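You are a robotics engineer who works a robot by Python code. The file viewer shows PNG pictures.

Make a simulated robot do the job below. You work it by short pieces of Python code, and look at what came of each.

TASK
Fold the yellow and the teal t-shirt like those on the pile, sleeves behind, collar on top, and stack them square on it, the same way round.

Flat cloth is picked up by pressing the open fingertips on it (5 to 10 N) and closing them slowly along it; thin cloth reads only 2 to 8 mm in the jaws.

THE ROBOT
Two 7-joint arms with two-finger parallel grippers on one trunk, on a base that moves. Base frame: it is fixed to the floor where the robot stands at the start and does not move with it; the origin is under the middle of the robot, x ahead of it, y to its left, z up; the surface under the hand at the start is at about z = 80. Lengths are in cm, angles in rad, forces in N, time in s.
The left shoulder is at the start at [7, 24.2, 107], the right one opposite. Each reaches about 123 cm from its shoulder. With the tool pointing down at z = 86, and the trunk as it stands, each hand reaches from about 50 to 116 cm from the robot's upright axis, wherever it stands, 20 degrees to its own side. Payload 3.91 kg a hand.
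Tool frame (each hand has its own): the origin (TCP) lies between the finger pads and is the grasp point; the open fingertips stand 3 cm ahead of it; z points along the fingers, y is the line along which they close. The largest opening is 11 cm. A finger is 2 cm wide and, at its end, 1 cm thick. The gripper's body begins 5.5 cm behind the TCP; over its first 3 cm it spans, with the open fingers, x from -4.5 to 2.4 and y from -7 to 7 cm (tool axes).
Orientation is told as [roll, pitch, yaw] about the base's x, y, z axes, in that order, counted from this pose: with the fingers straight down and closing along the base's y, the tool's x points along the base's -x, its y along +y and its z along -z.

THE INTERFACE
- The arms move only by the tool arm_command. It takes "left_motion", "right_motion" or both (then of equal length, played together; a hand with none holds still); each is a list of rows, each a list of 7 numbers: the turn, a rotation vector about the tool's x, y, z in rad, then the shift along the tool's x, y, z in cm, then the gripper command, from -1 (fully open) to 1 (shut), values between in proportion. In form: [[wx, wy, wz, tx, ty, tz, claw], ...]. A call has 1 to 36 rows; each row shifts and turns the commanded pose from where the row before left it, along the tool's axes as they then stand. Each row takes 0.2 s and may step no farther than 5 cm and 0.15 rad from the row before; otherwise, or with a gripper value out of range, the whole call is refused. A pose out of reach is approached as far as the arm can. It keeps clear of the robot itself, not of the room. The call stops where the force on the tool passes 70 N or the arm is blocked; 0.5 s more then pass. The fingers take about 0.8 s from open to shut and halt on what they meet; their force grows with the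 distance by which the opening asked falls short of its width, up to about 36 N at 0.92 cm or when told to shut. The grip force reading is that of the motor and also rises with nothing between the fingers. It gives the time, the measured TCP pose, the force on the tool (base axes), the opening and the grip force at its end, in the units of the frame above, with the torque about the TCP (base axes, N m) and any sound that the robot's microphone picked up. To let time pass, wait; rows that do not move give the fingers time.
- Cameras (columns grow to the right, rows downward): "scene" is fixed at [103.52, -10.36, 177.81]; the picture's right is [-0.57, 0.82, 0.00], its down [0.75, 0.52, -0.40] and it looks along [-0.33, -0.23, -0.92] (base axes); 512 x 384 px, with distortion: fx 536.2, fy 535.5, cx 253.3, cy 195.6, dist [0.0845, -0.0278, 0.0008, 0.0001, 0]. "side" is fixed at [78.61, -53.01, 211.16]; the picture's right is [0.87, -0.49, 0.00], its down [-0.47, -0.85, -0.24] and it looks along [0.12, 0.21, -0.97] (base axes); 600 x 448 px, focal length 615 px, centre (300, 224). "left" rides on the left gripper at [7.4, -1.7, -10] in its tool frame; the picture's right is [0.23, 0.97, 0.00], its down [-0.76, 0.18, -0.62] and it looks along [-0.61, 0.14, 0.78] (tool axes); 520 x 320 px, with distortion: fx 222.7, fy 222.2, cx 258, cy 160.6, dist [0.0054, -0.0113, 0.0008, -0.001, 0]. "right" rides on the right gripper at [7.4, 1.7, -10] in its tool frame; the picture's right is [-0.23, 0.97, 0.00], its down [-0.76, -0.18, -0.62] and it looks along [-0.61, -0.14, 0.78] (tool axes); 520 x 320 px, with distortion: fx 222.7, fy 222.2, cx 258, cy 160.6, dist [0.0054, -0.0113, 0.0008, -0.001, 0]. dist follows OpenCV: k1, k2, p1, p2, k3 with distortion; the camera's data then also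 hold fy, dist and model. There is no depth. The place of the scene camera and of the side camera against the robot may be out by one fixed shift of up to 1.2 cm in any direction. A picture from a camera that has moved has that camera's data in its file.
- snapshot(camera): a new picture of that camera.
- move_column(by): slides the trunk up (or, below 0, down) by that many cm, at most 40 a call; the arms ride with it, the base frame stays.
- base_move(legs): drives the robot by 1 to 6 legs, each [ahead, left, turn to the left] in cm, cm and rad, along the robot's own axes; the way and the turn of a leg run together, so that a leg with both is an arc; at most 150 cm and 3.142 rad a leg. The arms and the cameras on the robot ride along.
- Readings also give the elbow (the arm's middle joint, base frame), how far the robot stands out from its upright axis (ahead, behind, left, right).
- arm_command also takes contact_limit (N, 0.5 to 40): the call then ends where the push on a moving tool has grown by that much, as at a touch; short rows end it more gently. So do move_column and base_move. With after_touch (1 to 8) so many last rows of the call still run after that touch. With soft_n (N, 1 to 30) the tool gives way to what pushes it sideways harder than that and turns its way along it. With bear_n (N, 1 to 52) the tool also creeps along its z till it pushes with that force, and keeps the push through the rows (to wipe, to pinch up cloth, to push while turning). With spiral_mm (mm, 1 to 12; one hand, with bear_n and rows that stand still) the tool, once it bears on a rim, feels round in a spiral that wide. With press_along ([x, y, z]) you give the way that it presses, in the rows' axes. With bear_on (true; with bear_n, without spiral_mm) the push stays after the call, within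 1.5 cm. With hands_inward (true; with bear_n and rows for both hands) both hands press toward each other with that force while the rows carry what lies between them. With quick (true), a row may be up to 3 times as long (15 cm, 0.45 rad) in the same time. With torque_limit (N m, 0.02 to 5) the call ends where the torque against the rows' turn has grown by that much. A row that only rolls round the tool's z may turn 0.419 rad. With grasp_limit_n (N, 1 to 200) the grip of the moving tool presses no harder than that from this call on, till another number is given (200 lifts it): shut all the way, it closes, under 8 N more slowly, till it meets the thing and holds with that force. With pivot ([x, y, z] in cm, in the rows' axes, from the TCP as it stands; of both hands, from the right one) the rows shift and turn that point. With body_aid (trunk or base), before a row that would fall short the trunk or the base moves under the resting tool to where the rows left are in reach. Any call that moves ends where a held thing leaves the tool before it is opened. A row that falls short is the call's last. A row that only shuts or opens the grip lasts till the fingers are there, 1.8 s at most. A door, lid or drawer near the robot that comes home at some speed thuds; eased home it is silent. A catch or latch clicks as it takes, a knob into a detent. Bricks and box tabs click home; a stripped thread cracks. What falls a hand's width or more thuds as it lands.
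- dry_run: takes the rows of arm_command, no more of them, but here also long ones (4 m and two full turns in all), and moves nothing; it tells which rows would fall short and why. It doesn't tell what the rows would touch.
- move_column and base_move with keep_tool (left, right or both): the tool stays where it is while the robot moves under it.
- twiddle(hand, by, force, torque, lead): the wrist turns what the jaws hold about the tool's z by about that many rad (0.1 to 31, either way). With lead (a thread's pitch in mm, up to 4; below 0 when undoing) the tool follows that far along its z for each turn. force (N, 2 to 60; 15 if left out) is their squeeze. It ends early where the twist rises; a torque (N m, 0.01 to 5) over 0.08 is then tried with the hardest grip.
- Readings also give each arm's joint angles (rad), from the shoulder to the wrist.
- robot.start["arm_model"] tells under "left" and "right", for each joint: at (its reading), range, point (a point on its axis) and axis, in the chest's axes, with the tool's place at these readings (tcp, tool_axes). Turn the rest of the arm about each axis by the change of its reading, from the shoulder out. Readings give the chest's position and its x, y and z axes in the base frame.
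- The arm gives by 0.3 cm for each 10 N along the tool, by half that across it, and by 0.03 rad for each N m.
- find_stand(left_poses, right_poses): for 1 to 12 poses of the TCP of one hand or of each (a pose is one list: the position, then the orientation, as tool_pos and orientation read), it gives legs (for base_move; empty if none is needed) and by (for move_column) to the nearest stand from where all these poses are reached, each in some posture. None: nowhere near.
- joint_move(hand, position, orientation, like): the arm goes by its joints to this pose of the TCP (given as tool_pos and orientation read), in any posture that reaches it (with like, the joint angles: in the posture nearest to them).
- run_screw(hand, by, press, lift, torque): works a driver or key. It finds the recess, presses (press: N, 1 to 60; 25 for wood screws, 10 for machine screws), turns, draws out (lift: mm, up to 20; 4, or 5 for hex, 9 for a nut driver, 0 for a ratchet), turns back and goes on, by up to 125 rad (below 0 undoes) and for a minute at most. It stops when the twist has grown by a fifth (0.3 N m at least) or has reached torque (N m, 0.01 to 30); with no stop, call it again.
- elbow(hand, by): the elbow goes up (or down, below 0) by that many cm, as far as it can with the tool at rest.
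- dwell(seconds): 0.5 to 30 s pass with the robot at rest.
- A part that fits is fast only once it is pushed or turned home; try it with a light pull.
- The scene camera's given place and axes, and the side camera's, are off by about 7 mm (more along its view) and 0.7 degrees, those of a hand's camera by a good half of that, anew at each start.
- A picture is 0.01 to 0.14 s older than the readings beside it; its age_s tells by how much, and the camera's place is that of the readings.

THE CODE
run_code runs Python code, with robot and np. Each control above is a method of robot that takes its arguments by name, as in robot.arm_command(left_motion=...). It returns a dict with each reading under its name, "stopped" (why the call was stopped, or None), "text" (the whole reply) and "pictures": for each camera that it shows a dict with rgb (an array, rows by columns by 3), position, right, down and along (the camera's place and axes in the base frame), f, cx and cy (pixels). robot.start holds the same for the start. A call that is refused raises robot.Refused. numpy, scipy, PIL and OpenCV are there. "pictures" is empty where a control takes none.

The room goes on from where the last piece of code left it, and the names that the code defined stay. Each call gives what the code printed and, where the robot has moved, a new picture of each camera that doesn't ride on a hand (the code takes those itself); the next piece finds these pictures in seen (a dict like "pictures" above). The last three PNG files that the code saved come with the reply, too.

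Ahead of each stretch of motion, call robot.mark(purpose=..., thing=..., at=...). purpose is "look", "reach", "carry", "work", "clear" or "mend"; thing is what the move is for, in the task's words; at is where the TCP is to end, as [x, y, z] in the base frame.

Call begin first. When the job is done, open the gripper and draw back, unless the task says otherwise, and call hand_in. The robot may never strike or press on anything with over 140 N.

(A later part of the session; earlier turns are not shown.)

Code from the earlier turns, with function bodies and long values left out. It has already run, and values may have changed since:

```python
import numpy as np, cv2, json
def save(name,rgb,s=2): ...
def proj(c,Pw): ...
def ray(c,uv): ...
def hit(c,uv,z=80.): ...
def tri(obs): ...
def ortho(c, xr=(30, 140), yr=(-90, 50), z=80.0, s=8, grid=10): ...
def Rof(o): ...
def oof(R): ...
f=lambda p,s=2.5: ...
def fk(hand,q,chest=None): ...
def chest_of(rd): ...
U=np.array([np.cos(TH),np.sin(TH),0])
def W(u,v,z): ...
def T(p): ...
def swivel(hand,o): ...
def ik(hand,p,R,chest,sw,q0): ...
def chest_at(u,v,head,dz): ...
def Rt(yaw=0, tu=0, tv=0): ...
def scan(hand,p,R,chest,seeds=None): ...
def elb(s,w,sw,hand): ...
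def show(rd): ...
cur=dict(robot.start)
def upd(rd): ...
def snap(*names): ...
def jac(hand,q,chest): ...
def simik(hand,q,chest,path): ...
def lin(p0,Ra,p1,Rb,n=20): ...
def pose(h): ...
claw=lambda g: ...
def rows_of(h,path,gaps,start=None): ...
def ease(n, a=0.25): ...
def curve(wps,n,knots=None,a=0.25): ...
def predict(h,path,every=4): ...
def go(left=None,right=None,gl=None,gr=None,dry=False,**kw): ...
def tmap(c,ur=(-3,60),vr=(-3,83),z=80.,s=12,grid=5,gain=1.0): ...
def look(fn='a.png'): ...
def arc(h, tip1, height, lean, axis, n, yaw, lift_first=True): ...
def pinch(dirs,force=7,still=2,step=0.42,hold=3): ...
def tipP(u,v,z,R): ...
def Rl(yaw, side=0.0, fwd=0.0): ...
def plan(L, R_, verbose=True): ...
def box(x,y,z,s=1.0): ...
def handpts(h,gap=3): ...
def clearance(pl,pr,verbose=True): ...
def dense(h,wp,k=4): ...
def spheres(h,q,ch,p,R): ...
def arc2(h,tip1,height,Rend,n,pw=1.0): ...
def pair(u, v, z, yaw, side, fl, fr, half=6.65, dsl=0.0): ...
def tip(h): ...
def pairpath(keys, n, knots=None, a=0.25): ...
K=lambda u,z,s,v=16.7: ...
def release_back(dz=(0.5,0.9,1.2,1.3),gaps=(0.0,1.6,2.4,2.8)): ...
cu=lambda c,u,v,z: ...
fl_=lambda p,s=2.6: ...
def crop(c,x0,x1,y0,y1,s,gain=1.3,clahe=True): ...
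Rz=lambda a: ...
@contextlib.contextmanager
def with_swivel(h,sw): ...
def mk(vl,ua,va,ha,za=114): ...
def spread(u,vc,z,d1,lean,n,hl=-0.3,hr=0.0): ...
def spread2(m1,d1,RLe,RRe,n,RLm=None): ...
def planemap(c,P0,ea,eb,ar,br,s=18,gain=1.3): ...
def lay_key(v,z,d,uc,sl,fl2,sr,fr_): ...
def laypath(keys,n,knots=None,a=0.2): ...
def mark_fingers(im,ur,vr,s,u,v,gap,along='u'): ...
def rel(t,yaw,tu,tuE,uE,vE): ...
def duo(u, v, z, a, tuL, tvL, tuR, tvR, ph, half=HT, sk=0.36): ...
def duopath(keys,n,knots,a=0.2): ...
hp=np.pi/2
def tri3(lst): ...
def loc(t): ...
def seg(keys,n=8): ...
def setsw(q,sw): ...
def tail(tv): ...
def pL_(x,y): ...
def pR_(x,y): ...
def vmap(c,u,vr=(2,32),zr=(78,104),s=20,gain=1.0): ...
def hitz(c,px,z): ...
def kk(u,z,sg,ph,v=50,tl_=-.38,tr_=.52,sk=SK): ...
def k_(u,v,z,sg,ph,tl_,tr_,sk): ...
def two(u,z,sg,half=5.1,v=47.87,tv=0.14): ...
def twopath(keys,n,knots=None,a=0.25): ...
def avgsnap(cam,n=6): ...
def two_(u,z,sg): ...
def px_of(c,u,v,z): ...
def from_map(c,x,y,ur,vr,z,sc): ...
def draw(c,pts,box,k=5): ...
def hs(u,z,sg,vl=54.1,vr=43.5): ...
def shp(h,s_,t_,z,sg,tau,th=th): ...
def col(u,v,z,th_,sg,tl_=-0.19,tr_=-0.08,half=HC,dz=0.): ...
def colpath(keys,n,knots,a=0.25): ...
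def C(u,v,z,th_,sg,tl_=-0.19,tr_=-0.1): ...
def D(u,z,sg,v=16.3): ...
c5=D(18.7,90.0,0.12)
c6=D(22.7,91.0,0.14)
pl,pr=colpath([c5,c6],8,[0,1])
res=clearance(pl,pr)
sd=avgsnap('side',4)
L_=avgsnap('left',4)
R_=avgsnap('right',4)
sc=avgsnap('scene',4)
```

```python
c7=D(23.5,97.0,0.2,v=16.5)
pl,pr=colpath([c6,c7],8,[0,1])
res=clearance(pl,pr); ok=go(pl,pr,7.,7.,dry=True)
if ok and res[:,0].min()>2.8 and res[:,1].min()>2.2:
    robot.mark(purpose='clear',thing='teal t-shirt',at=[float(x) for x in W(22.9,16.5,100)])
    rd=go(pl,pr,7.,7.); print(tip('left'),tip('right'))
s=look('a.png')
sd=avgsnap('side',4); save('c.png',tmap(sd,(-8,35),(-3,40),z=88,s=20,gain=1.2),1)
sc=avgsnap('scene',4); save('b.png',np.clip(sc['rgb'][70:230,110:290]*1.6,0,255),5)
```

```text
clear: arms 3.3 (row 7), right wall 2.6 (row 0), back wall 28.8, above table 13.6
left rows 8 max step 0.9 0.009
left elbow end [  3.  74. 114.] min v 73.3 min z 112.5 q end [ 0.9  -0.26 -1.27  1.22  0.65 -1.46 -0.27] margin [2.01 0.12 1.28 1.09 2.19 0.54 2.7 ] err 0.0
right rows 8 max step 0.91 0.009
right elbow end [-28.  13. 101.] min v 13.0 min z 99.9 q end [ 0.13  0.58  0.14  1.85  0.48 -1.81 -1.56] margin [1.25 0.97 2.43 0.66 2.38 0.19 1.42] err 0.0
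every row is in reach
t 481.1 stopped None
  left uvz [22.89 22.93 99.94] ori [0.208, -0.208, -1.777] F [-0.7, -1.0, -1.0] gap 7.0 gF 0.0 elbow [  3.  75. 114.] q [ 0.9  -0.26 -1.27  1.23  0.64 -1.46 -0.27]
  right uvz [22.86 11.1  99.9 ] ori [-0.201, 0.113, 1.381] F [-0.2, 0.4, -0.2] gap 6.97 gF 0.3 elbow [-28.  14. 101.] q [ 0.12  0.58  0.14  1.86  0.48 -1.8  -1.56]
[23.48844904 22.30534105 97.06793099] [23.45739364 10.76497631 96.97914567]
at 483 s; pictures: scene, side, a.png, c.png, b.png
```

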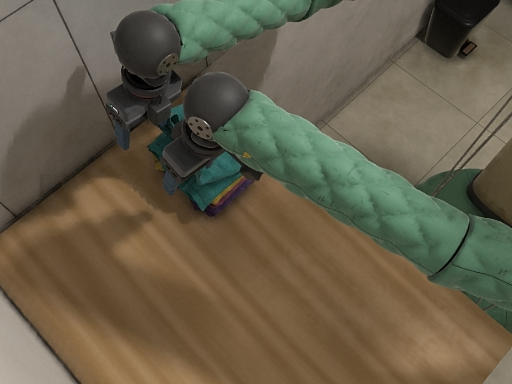

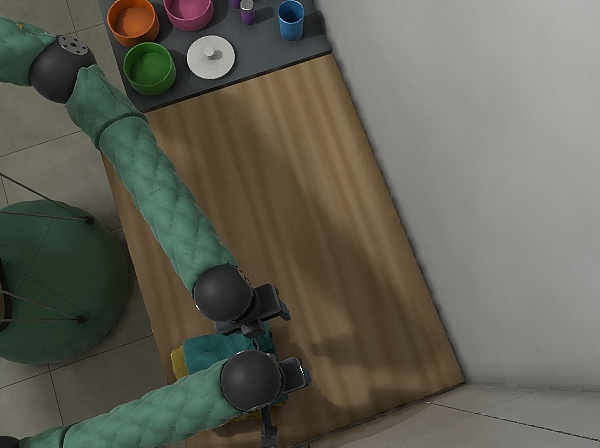

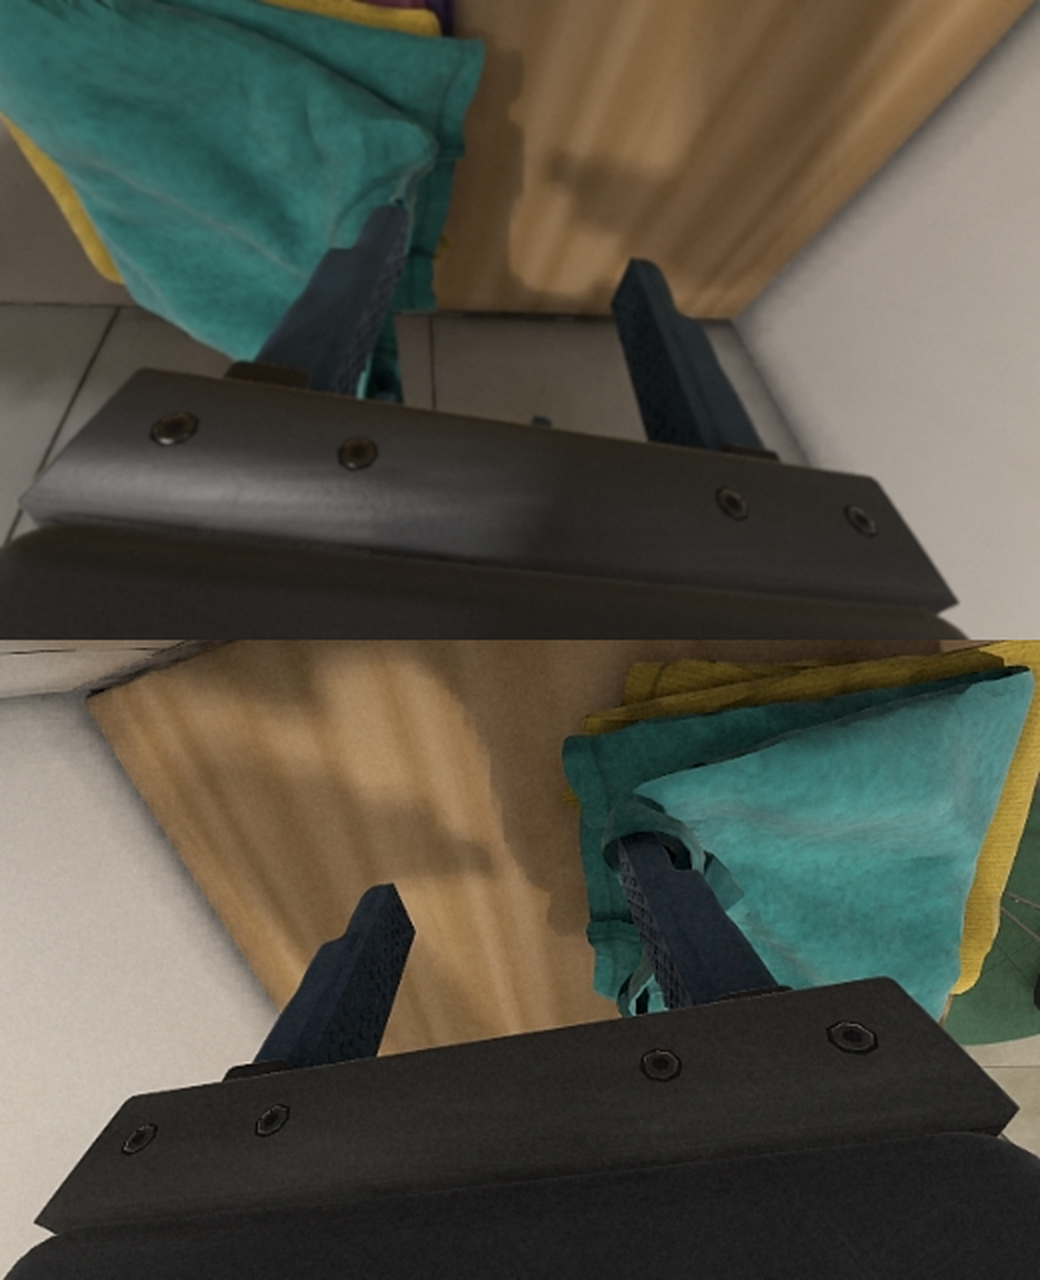

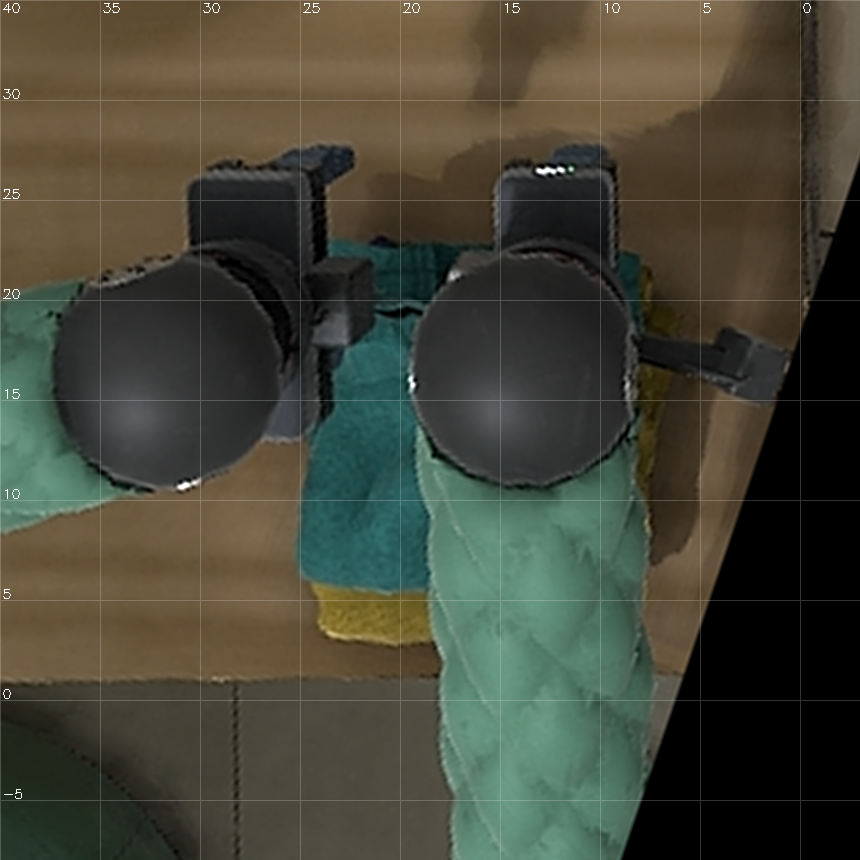

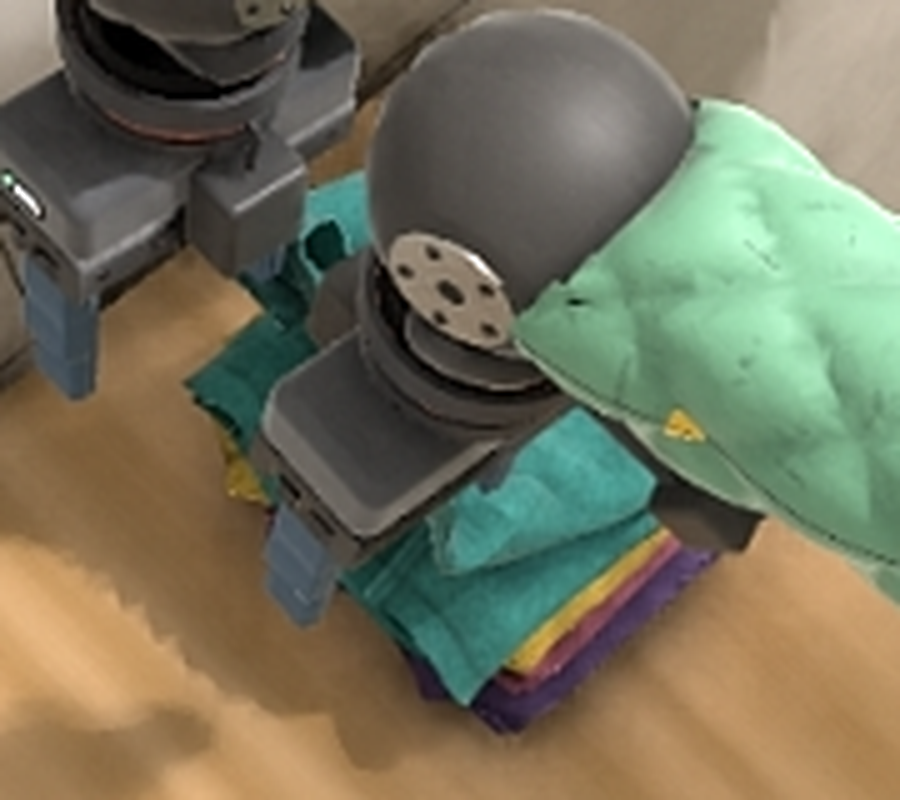

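```python
L_=avgsnap('left',6); R_=avgsnap('right',6)
save('a.png',np.clip(L_['rgb'][30:210,110:270]*2.0,0,255),6)
save('b.png',np.clip(R_['rgb'][50:200,270:410]*2.4,0,255),7)
r=robot.snapshot(camera='scene'); print(r['text'][:600])
print(cur['text'][:1500])
```

```text
taken
t: 481.1
left_tool_pos: [77.62, -41.24, 99.94]
left_orientation: [0.208, -0.208, -1.777]
left_wrist_force: [-0.7, -1.0, -1.0]
left_wrist_torque: [0.08, -0.11, 0.05]
left_finger_gap: 7.0
left_finger_force: 0.0
left_joint angles: [0.895, -0.26, -1.272, 1.225, 0.637, -1.464, -0.267]
left_elbow: [67.3, 13.5, 113.7]
right_tool_pos: [75.48, -52.87, 99.9]
right_orientation: [-0.201, 0.113, 1.381]
right_wrist_force: [-0.2, 0.4, -0.2]
right_wrist_torque: [-0.04, -0.02, -0.01]
right_finger_gap: 6.97
right_finger_force: 0.3
right_joint angles: [0.122, 0.579, 0.14, 1.859, 0.48, -1.805, -1.564]
right_elbow: [25.5, -41.2, 100.8]
left joints allow a turn about the tool's z of: [2.967, -0.524]
right joints allow a turn about the tool's z of: [2.443, -1.92]
trunk travel left (down, up): [-89.4, 4.6]
robot x, y, heading: [18.87, 14.91, -0.171]
stands out: [72.0, 27.0, 32.0, 66.0]
chest position: [20.08, 14.03, 144.9]
chest axes: [[0.9847, -0.1743, -0.0079], [0.1743, 0.9847, 0.0057], [0.0068, -0.0069, 1.0]]
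at 485 s; pictures: a.png, b.png
```

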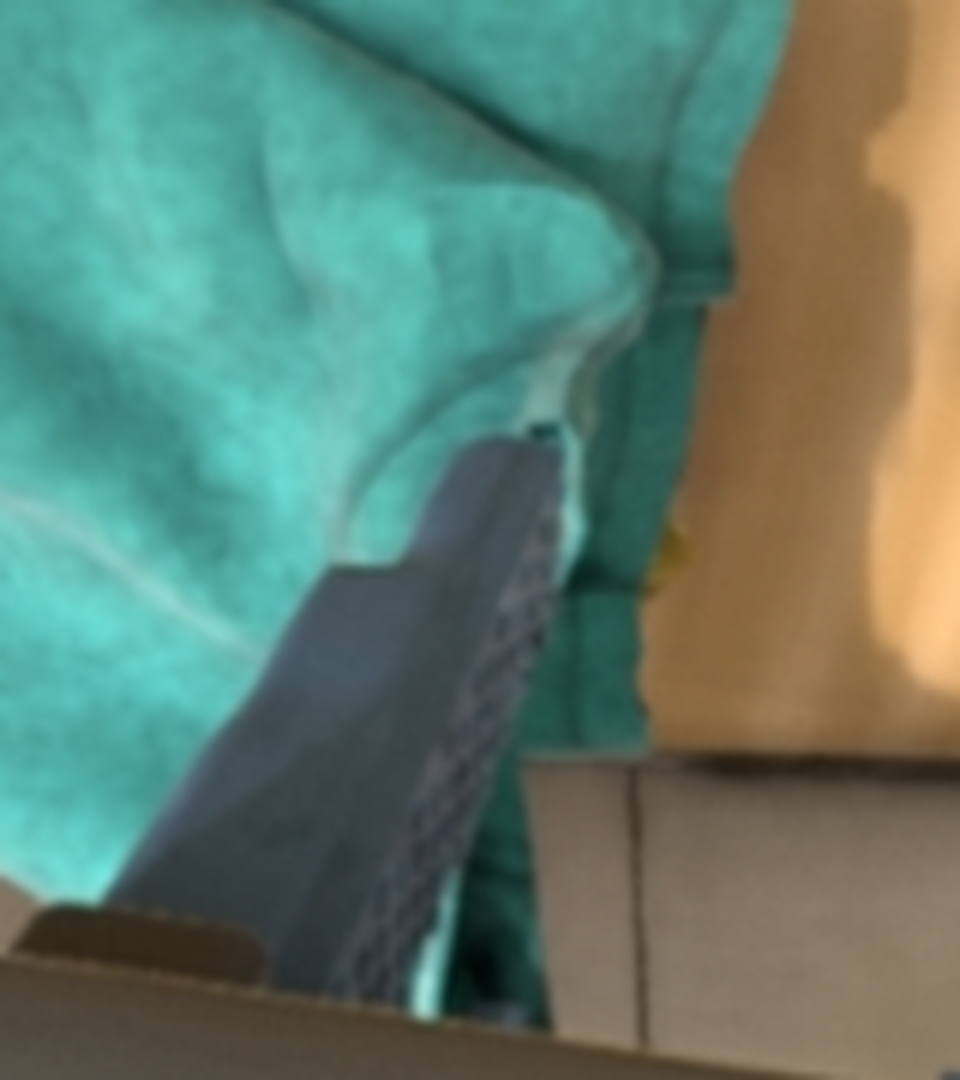

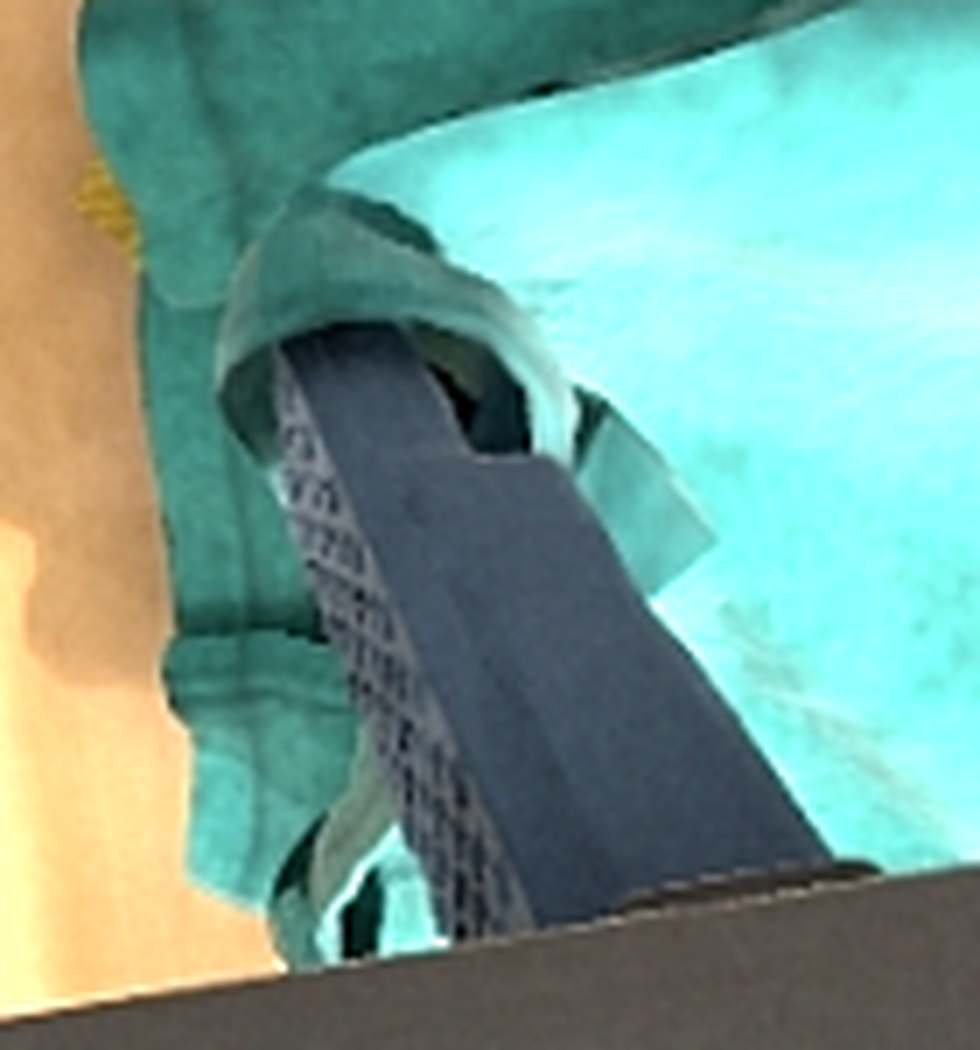

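```python
sc=avgsnap('scene',6); sd=avgsnap('side',6)
def rear(h):
    p,R=pose(h); y=R[:,1]*np.sign(R[:,1]@U); return p+3*R[:,2]-y*(cur[h+'_finger_gap']/2+0.5)
im=np.clip(sc['rgb']*1.6,0,255).astype(np.uint8)[90:230,130:270]; im=cv2.resize(im,None,fx=7,fy=7,interpolation=cv2.INTER_CUBIC)
for h in('left','right'):
    print(h,T(rear(h))); uv,_=proj(sc,rear(h)[None]); x,y=((uv[0]-[130,90]+0.5)*7).astype(int); cv2.circle(im,(int(x),int(y)),5,(255,0,0),2)
save('a.png',im,1)
save('b.png',np.clip(L_['rgb']*1.7,0,255),2.2); save('c.png',np.clip(R_['rgb']*1.8,0,255),2.2)
```

```text
left [19.57153994 22.23736872 96.2597213 ]
right [19.55193051 10.71352055 96.18861734]
at 485 s; pictures: a.png, b.png, c.png
```

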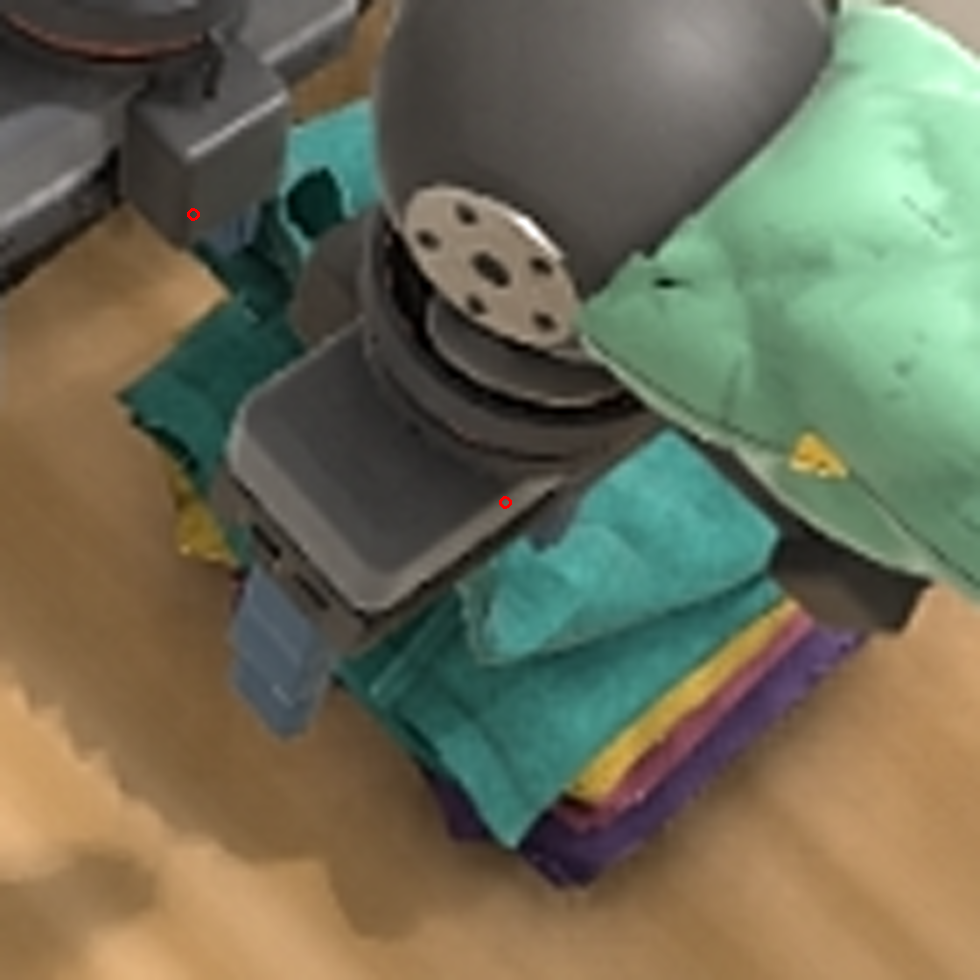

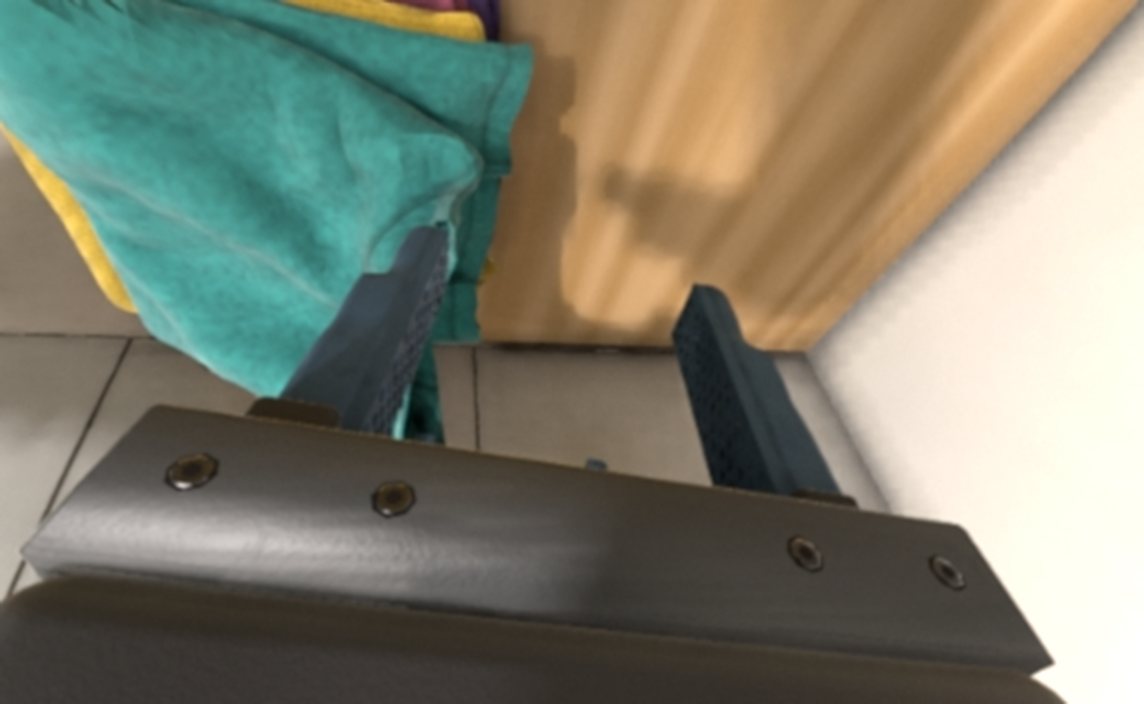

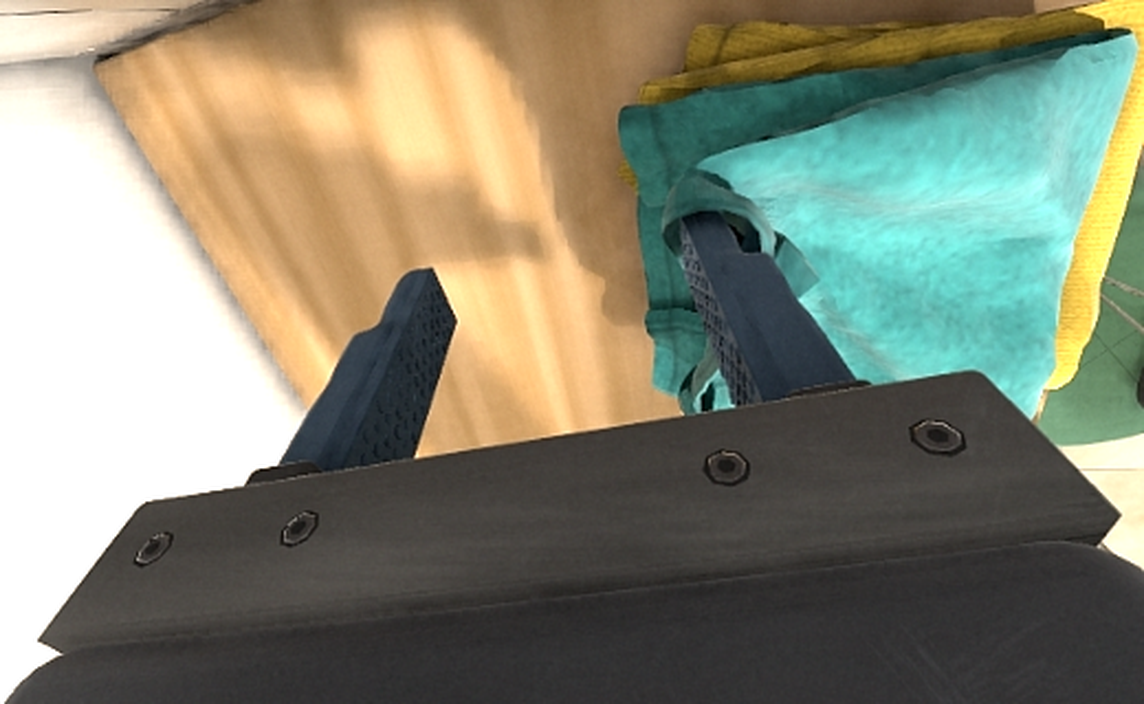

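```python
off=np.array([545-505,545-503])/7*0.85
print(tri3([(sc,np.array([130+480/7,90+655/7])-off),(L_,(219,75))]))
print('hem corner',tri3([(sc,np.array([130+513/7,90+845/7])-off),(L_,(532/2.2,46/2.2))]))
print('left shoulder by right cam',tri3([(R_,(682/2.2,398/2.2)),(L_,(219,75))]))
for h,c in(('left',R_),('right',L_)):
    print(h,'rear tip in other cam',proj(c,rear(h)[None])[0]*2.2)
print('own',proj(L_,rear('left')[None])[0]*2.2,proj(R_,rear('right')[None])[0]*2.2)
save('a.png',np.clip(R_['rgb'][130:200,285:355]*2.2,0,255),12)
save('b.png',np.clip(L_['rgb'][140:215,155:230]*2.4,0,255),12)
save('c.png',np.clip(tmap(sd,(0,30),(5,35),z=93,s=30,gain=1.7),0,255),1)
```

```text
(array([21.25995684, 21.21410516, 89.86864882]), [0.24, 0.24])
hem corner (array([23.25732755, 24.2452606 , 85.68829729]), [0.28, 0.28])
left shoulder by right cam (array([21.31326875, 21.3142234 , 89.60340012]), [0.06, 0.06])
left rear tip in other cam [[720.66117117 515.68235554]]
right rear tip in other cam [[424.57955527 441.38330225]]
own [[432.9209078 255.4649936]] [[700.73808704 254.27183811]]
at 485 s; pictures: a.png, b.png, c.png
```

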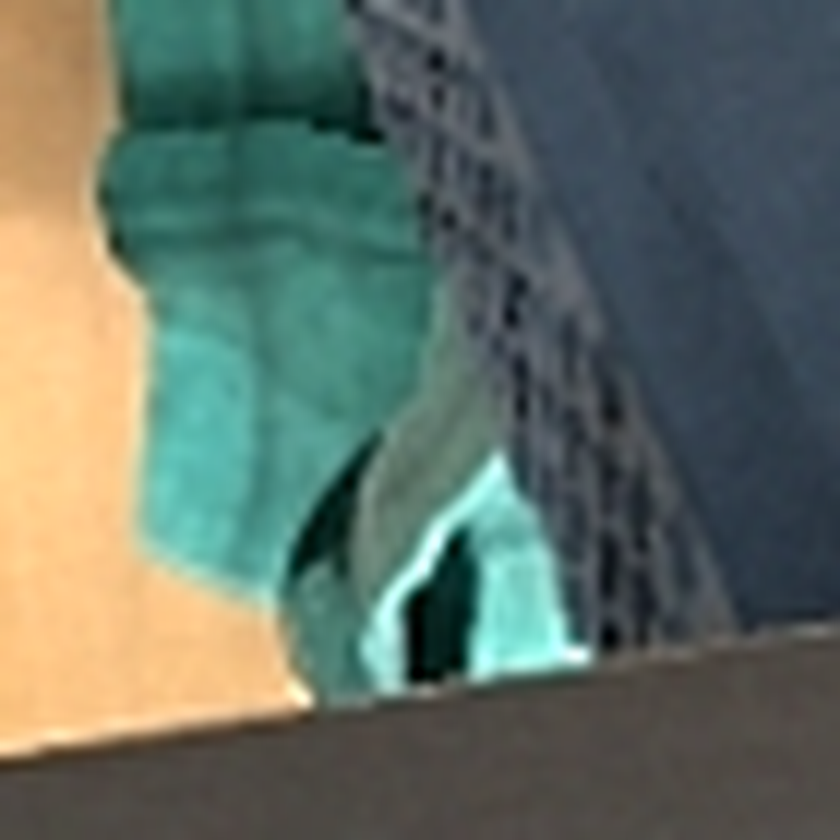

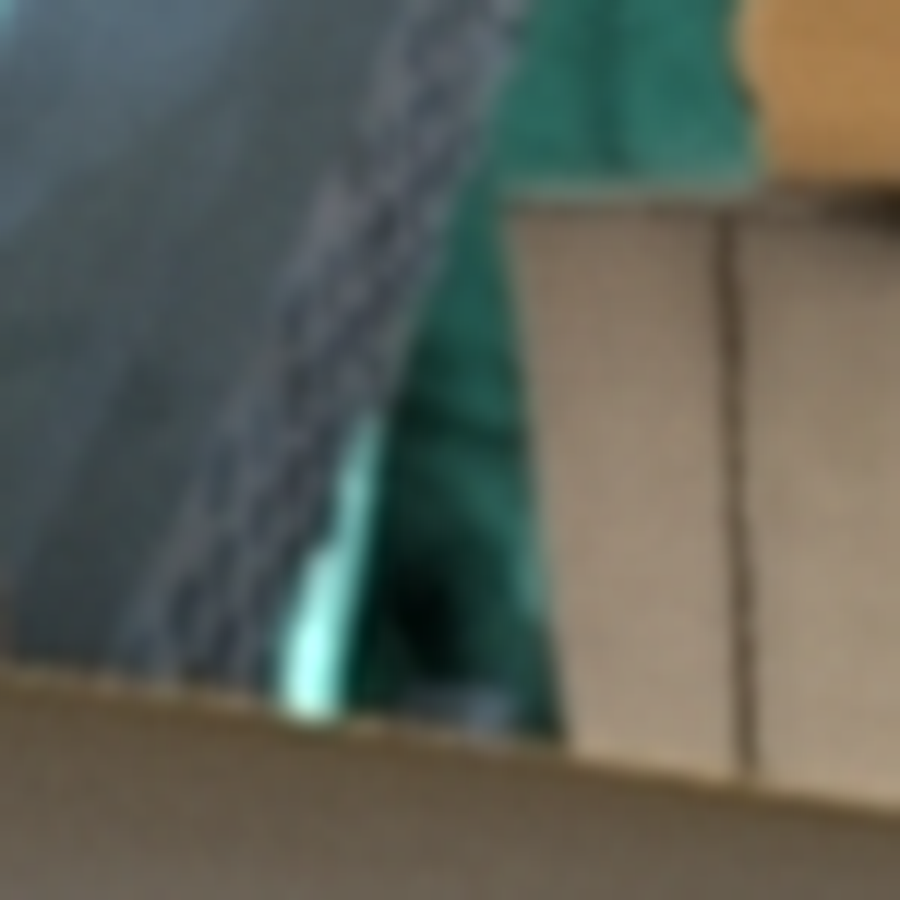

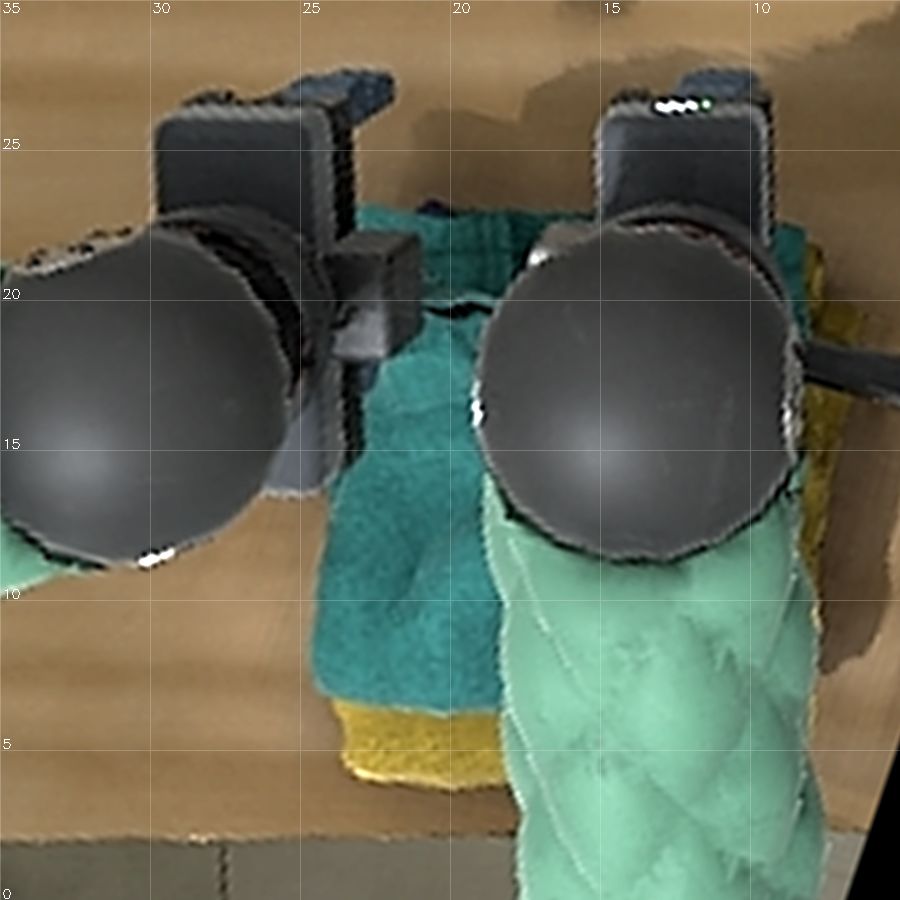

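```python
n=10
pr=curve([pose('right'),tipP(19.6,10.9,96.6,Rt(hp,0.1,-0.125))],n)
pl=curve([pose('left'),tipP(17,33,100,Rt(-hp,0.2,-0.3))],n)
res=clearance(pl,pr); gl=np.linspace(7.4,11,n); ok=go(pl,pr,gl,7.,dry=True); print(ok)
```

```text
clear: arms 3.7 (row 0), right wall 2.8 (row 0), back wall 28.9, above table 14.3
left rows 10 max step 1.58 0.011
left elbow end [  2.  87. 109.] min v 74.7 min z 108.8 q end [ 0.81 -0.02 -1.24  1.66  0.65 -1.55 -0.17] margin [1.96 0.15 1.3  0.86 2.21 0.46 2.74] err 0.0
right rows 10 max step 0.43 0.012
right elbow end [-30.  12. 101.] min v 12.2 min z 100.5 q end [ 0.09  0.6   0.14  1.89  0.49 -1.91 -1.55] margin [1.24 0.98 2.43 0.62 2.37 0.1  1.44] err 0.0
every row is in reach
True
at 485 s; pictures: scene, side
```

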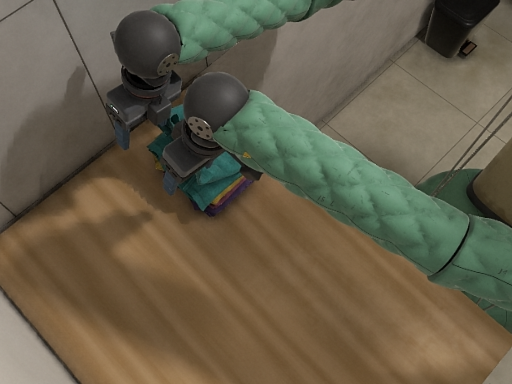

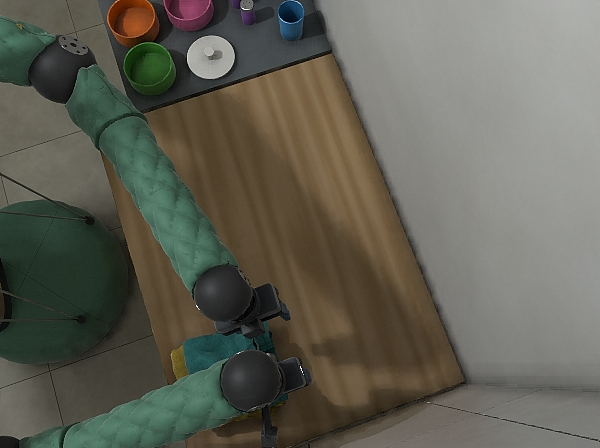

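```python
pl=curve([pose('left'),tipP(19,29.5,101,Rt(-hp,0.2,-0.25))],n)
res=clearance(pl,pr); o=predict('left',pl)
if res[:,0].min()>2.8 and res[:,1].min()>2.2:
    robot.mark(purpose='mend',thing='teal t-shirt caught on the right finger',at=[float(x) for x in pr[-1][0]])
    rd=go(pl,pr,gl,7.); print(tip('left'),tip('right'))
s=look('a.png')
sd=avgsnap('side',4); save('c.png',tmap(sd,(-8,35),(-3,40),z=88,s=20,gain=1.2),1)
sc=avgsnap('scene',4); save('b.png',np.clip(sc['rgb'][70:230,110:290]*1.6,0,255),5)
```

```text
clear: arms 3.5 (row 0), right wall 2.8 (row 0), back wall 28.9, above table 14.3
left elbow end [  3.  82. 111.] min v 74.5 min z 111.0 q end [ 0.85 -0.11 -1.25  1.54  0.66 -1.57 -0.19] margin [2.01 0.15 1.3  0.97 2.2  0.43 2.73] err 0.0
t 487.3 stopped None
  left uvz [ 18.39  30.25 103.77] ori [0.201, -0.246, -1.773] F [-1.0, -1.2, -1.2] gap 10.96 gF 0.0 elbow [  3.  83. 111.] q [ 0.86 -0.11 -1.26  1.54  0.66 -1.57 -0.18]
  right uvz [19.4  11.28 99.63] ori [-0.101, 0.127, 1.377] F [0.0, 0.4, 0.0] gap 6.97 gF 0.2 elbow [-30.  13. 101.] q [ 0.09  0.59  0.15  1.9   0.49 -1.9  -1.54]
[ 18.97415902  29.52233594 100.91889658] [19.70197593 10.89402595 96.66932637]
at 489 s; pictures: scene, side, a.png, c.png, b.png
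```

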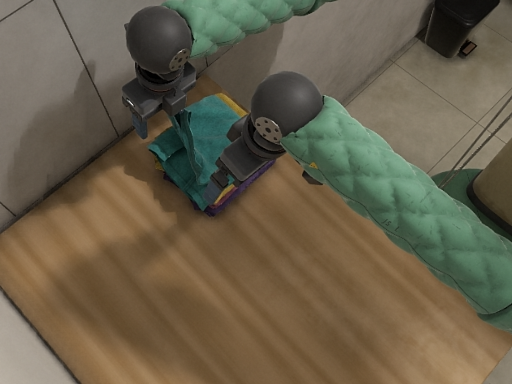

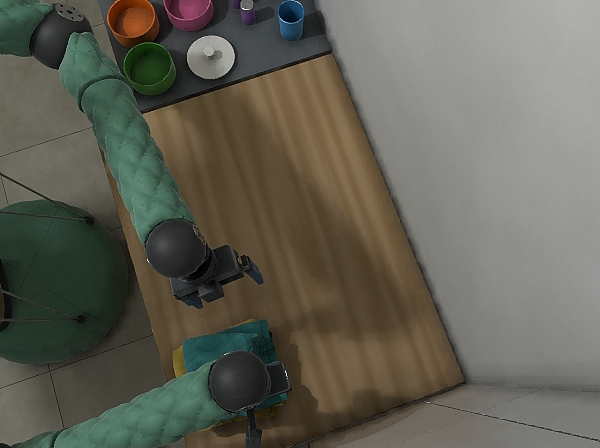

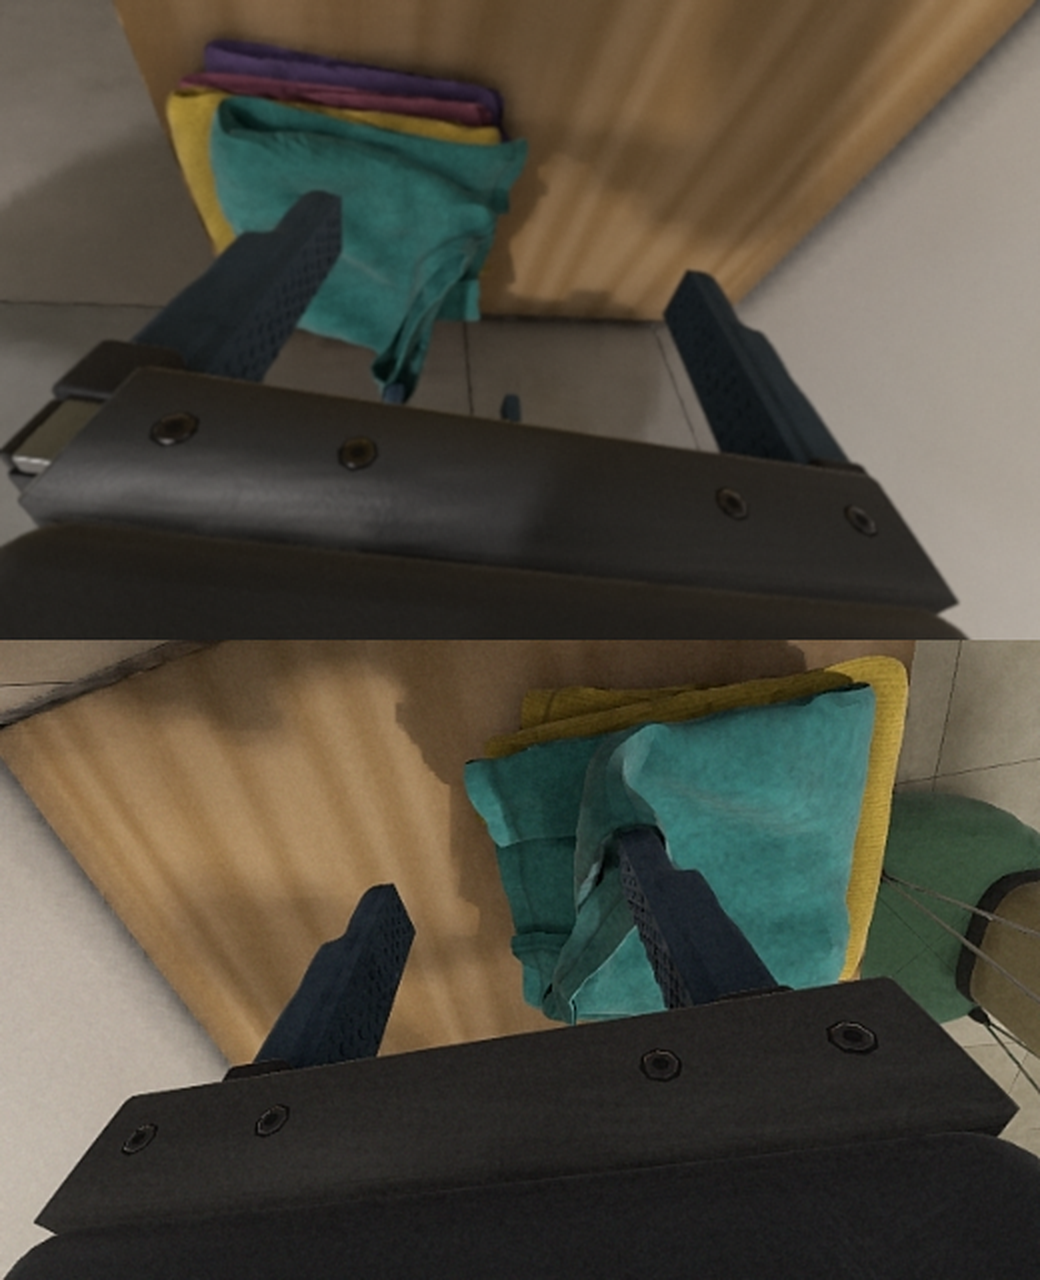

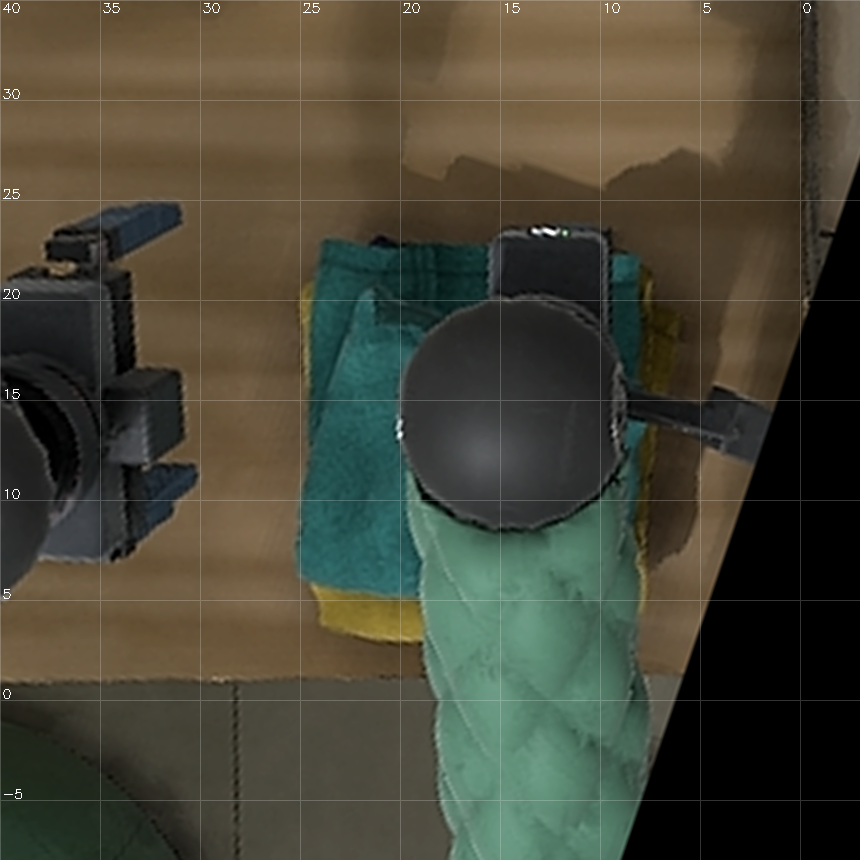

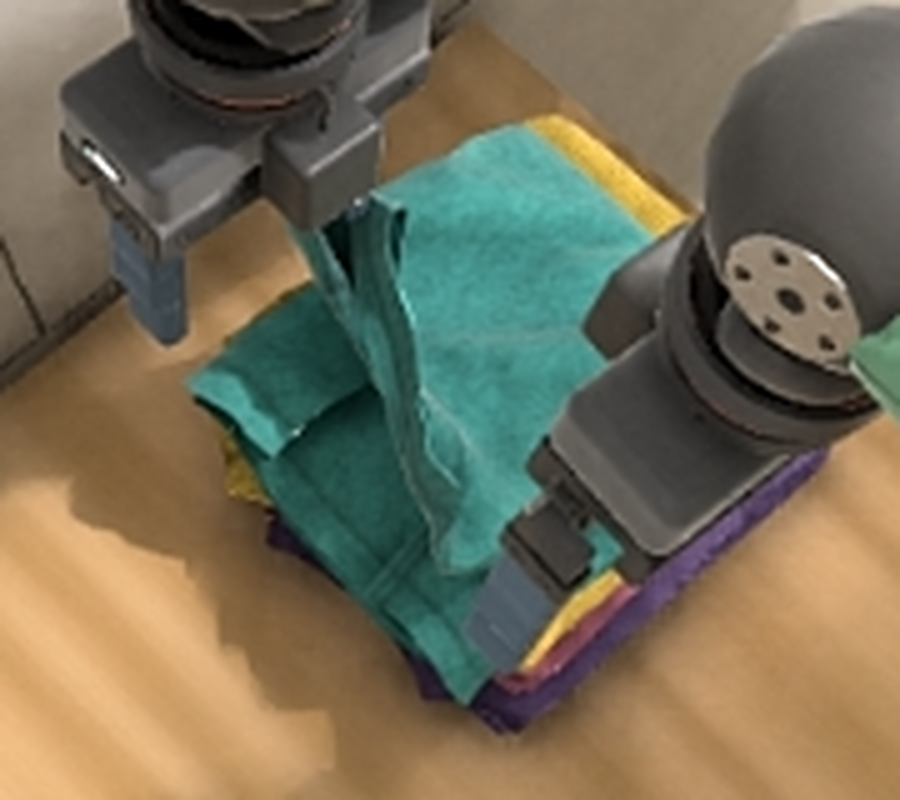

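```python
L_=avgsnap('left',6); R_=avgsnap('right',6); sc=avgsnap('scene',6)
save('a.png',np.clip(L_['rgb'][70:215,150:280]*2.2,0,255),7)
save('b.png',np.clip(R_['rgb'][30:200,240:390]*2.3,0,255),6)
save('c.png',np.clip(sc['rgb'][95:200,150:230]*2.0,0,255),10)
print(T(rear('right')))
```

```text
[15.73695936 10.89783557 96.27076128]
at 490 s; pictures: a.png, b.png, c.png
```

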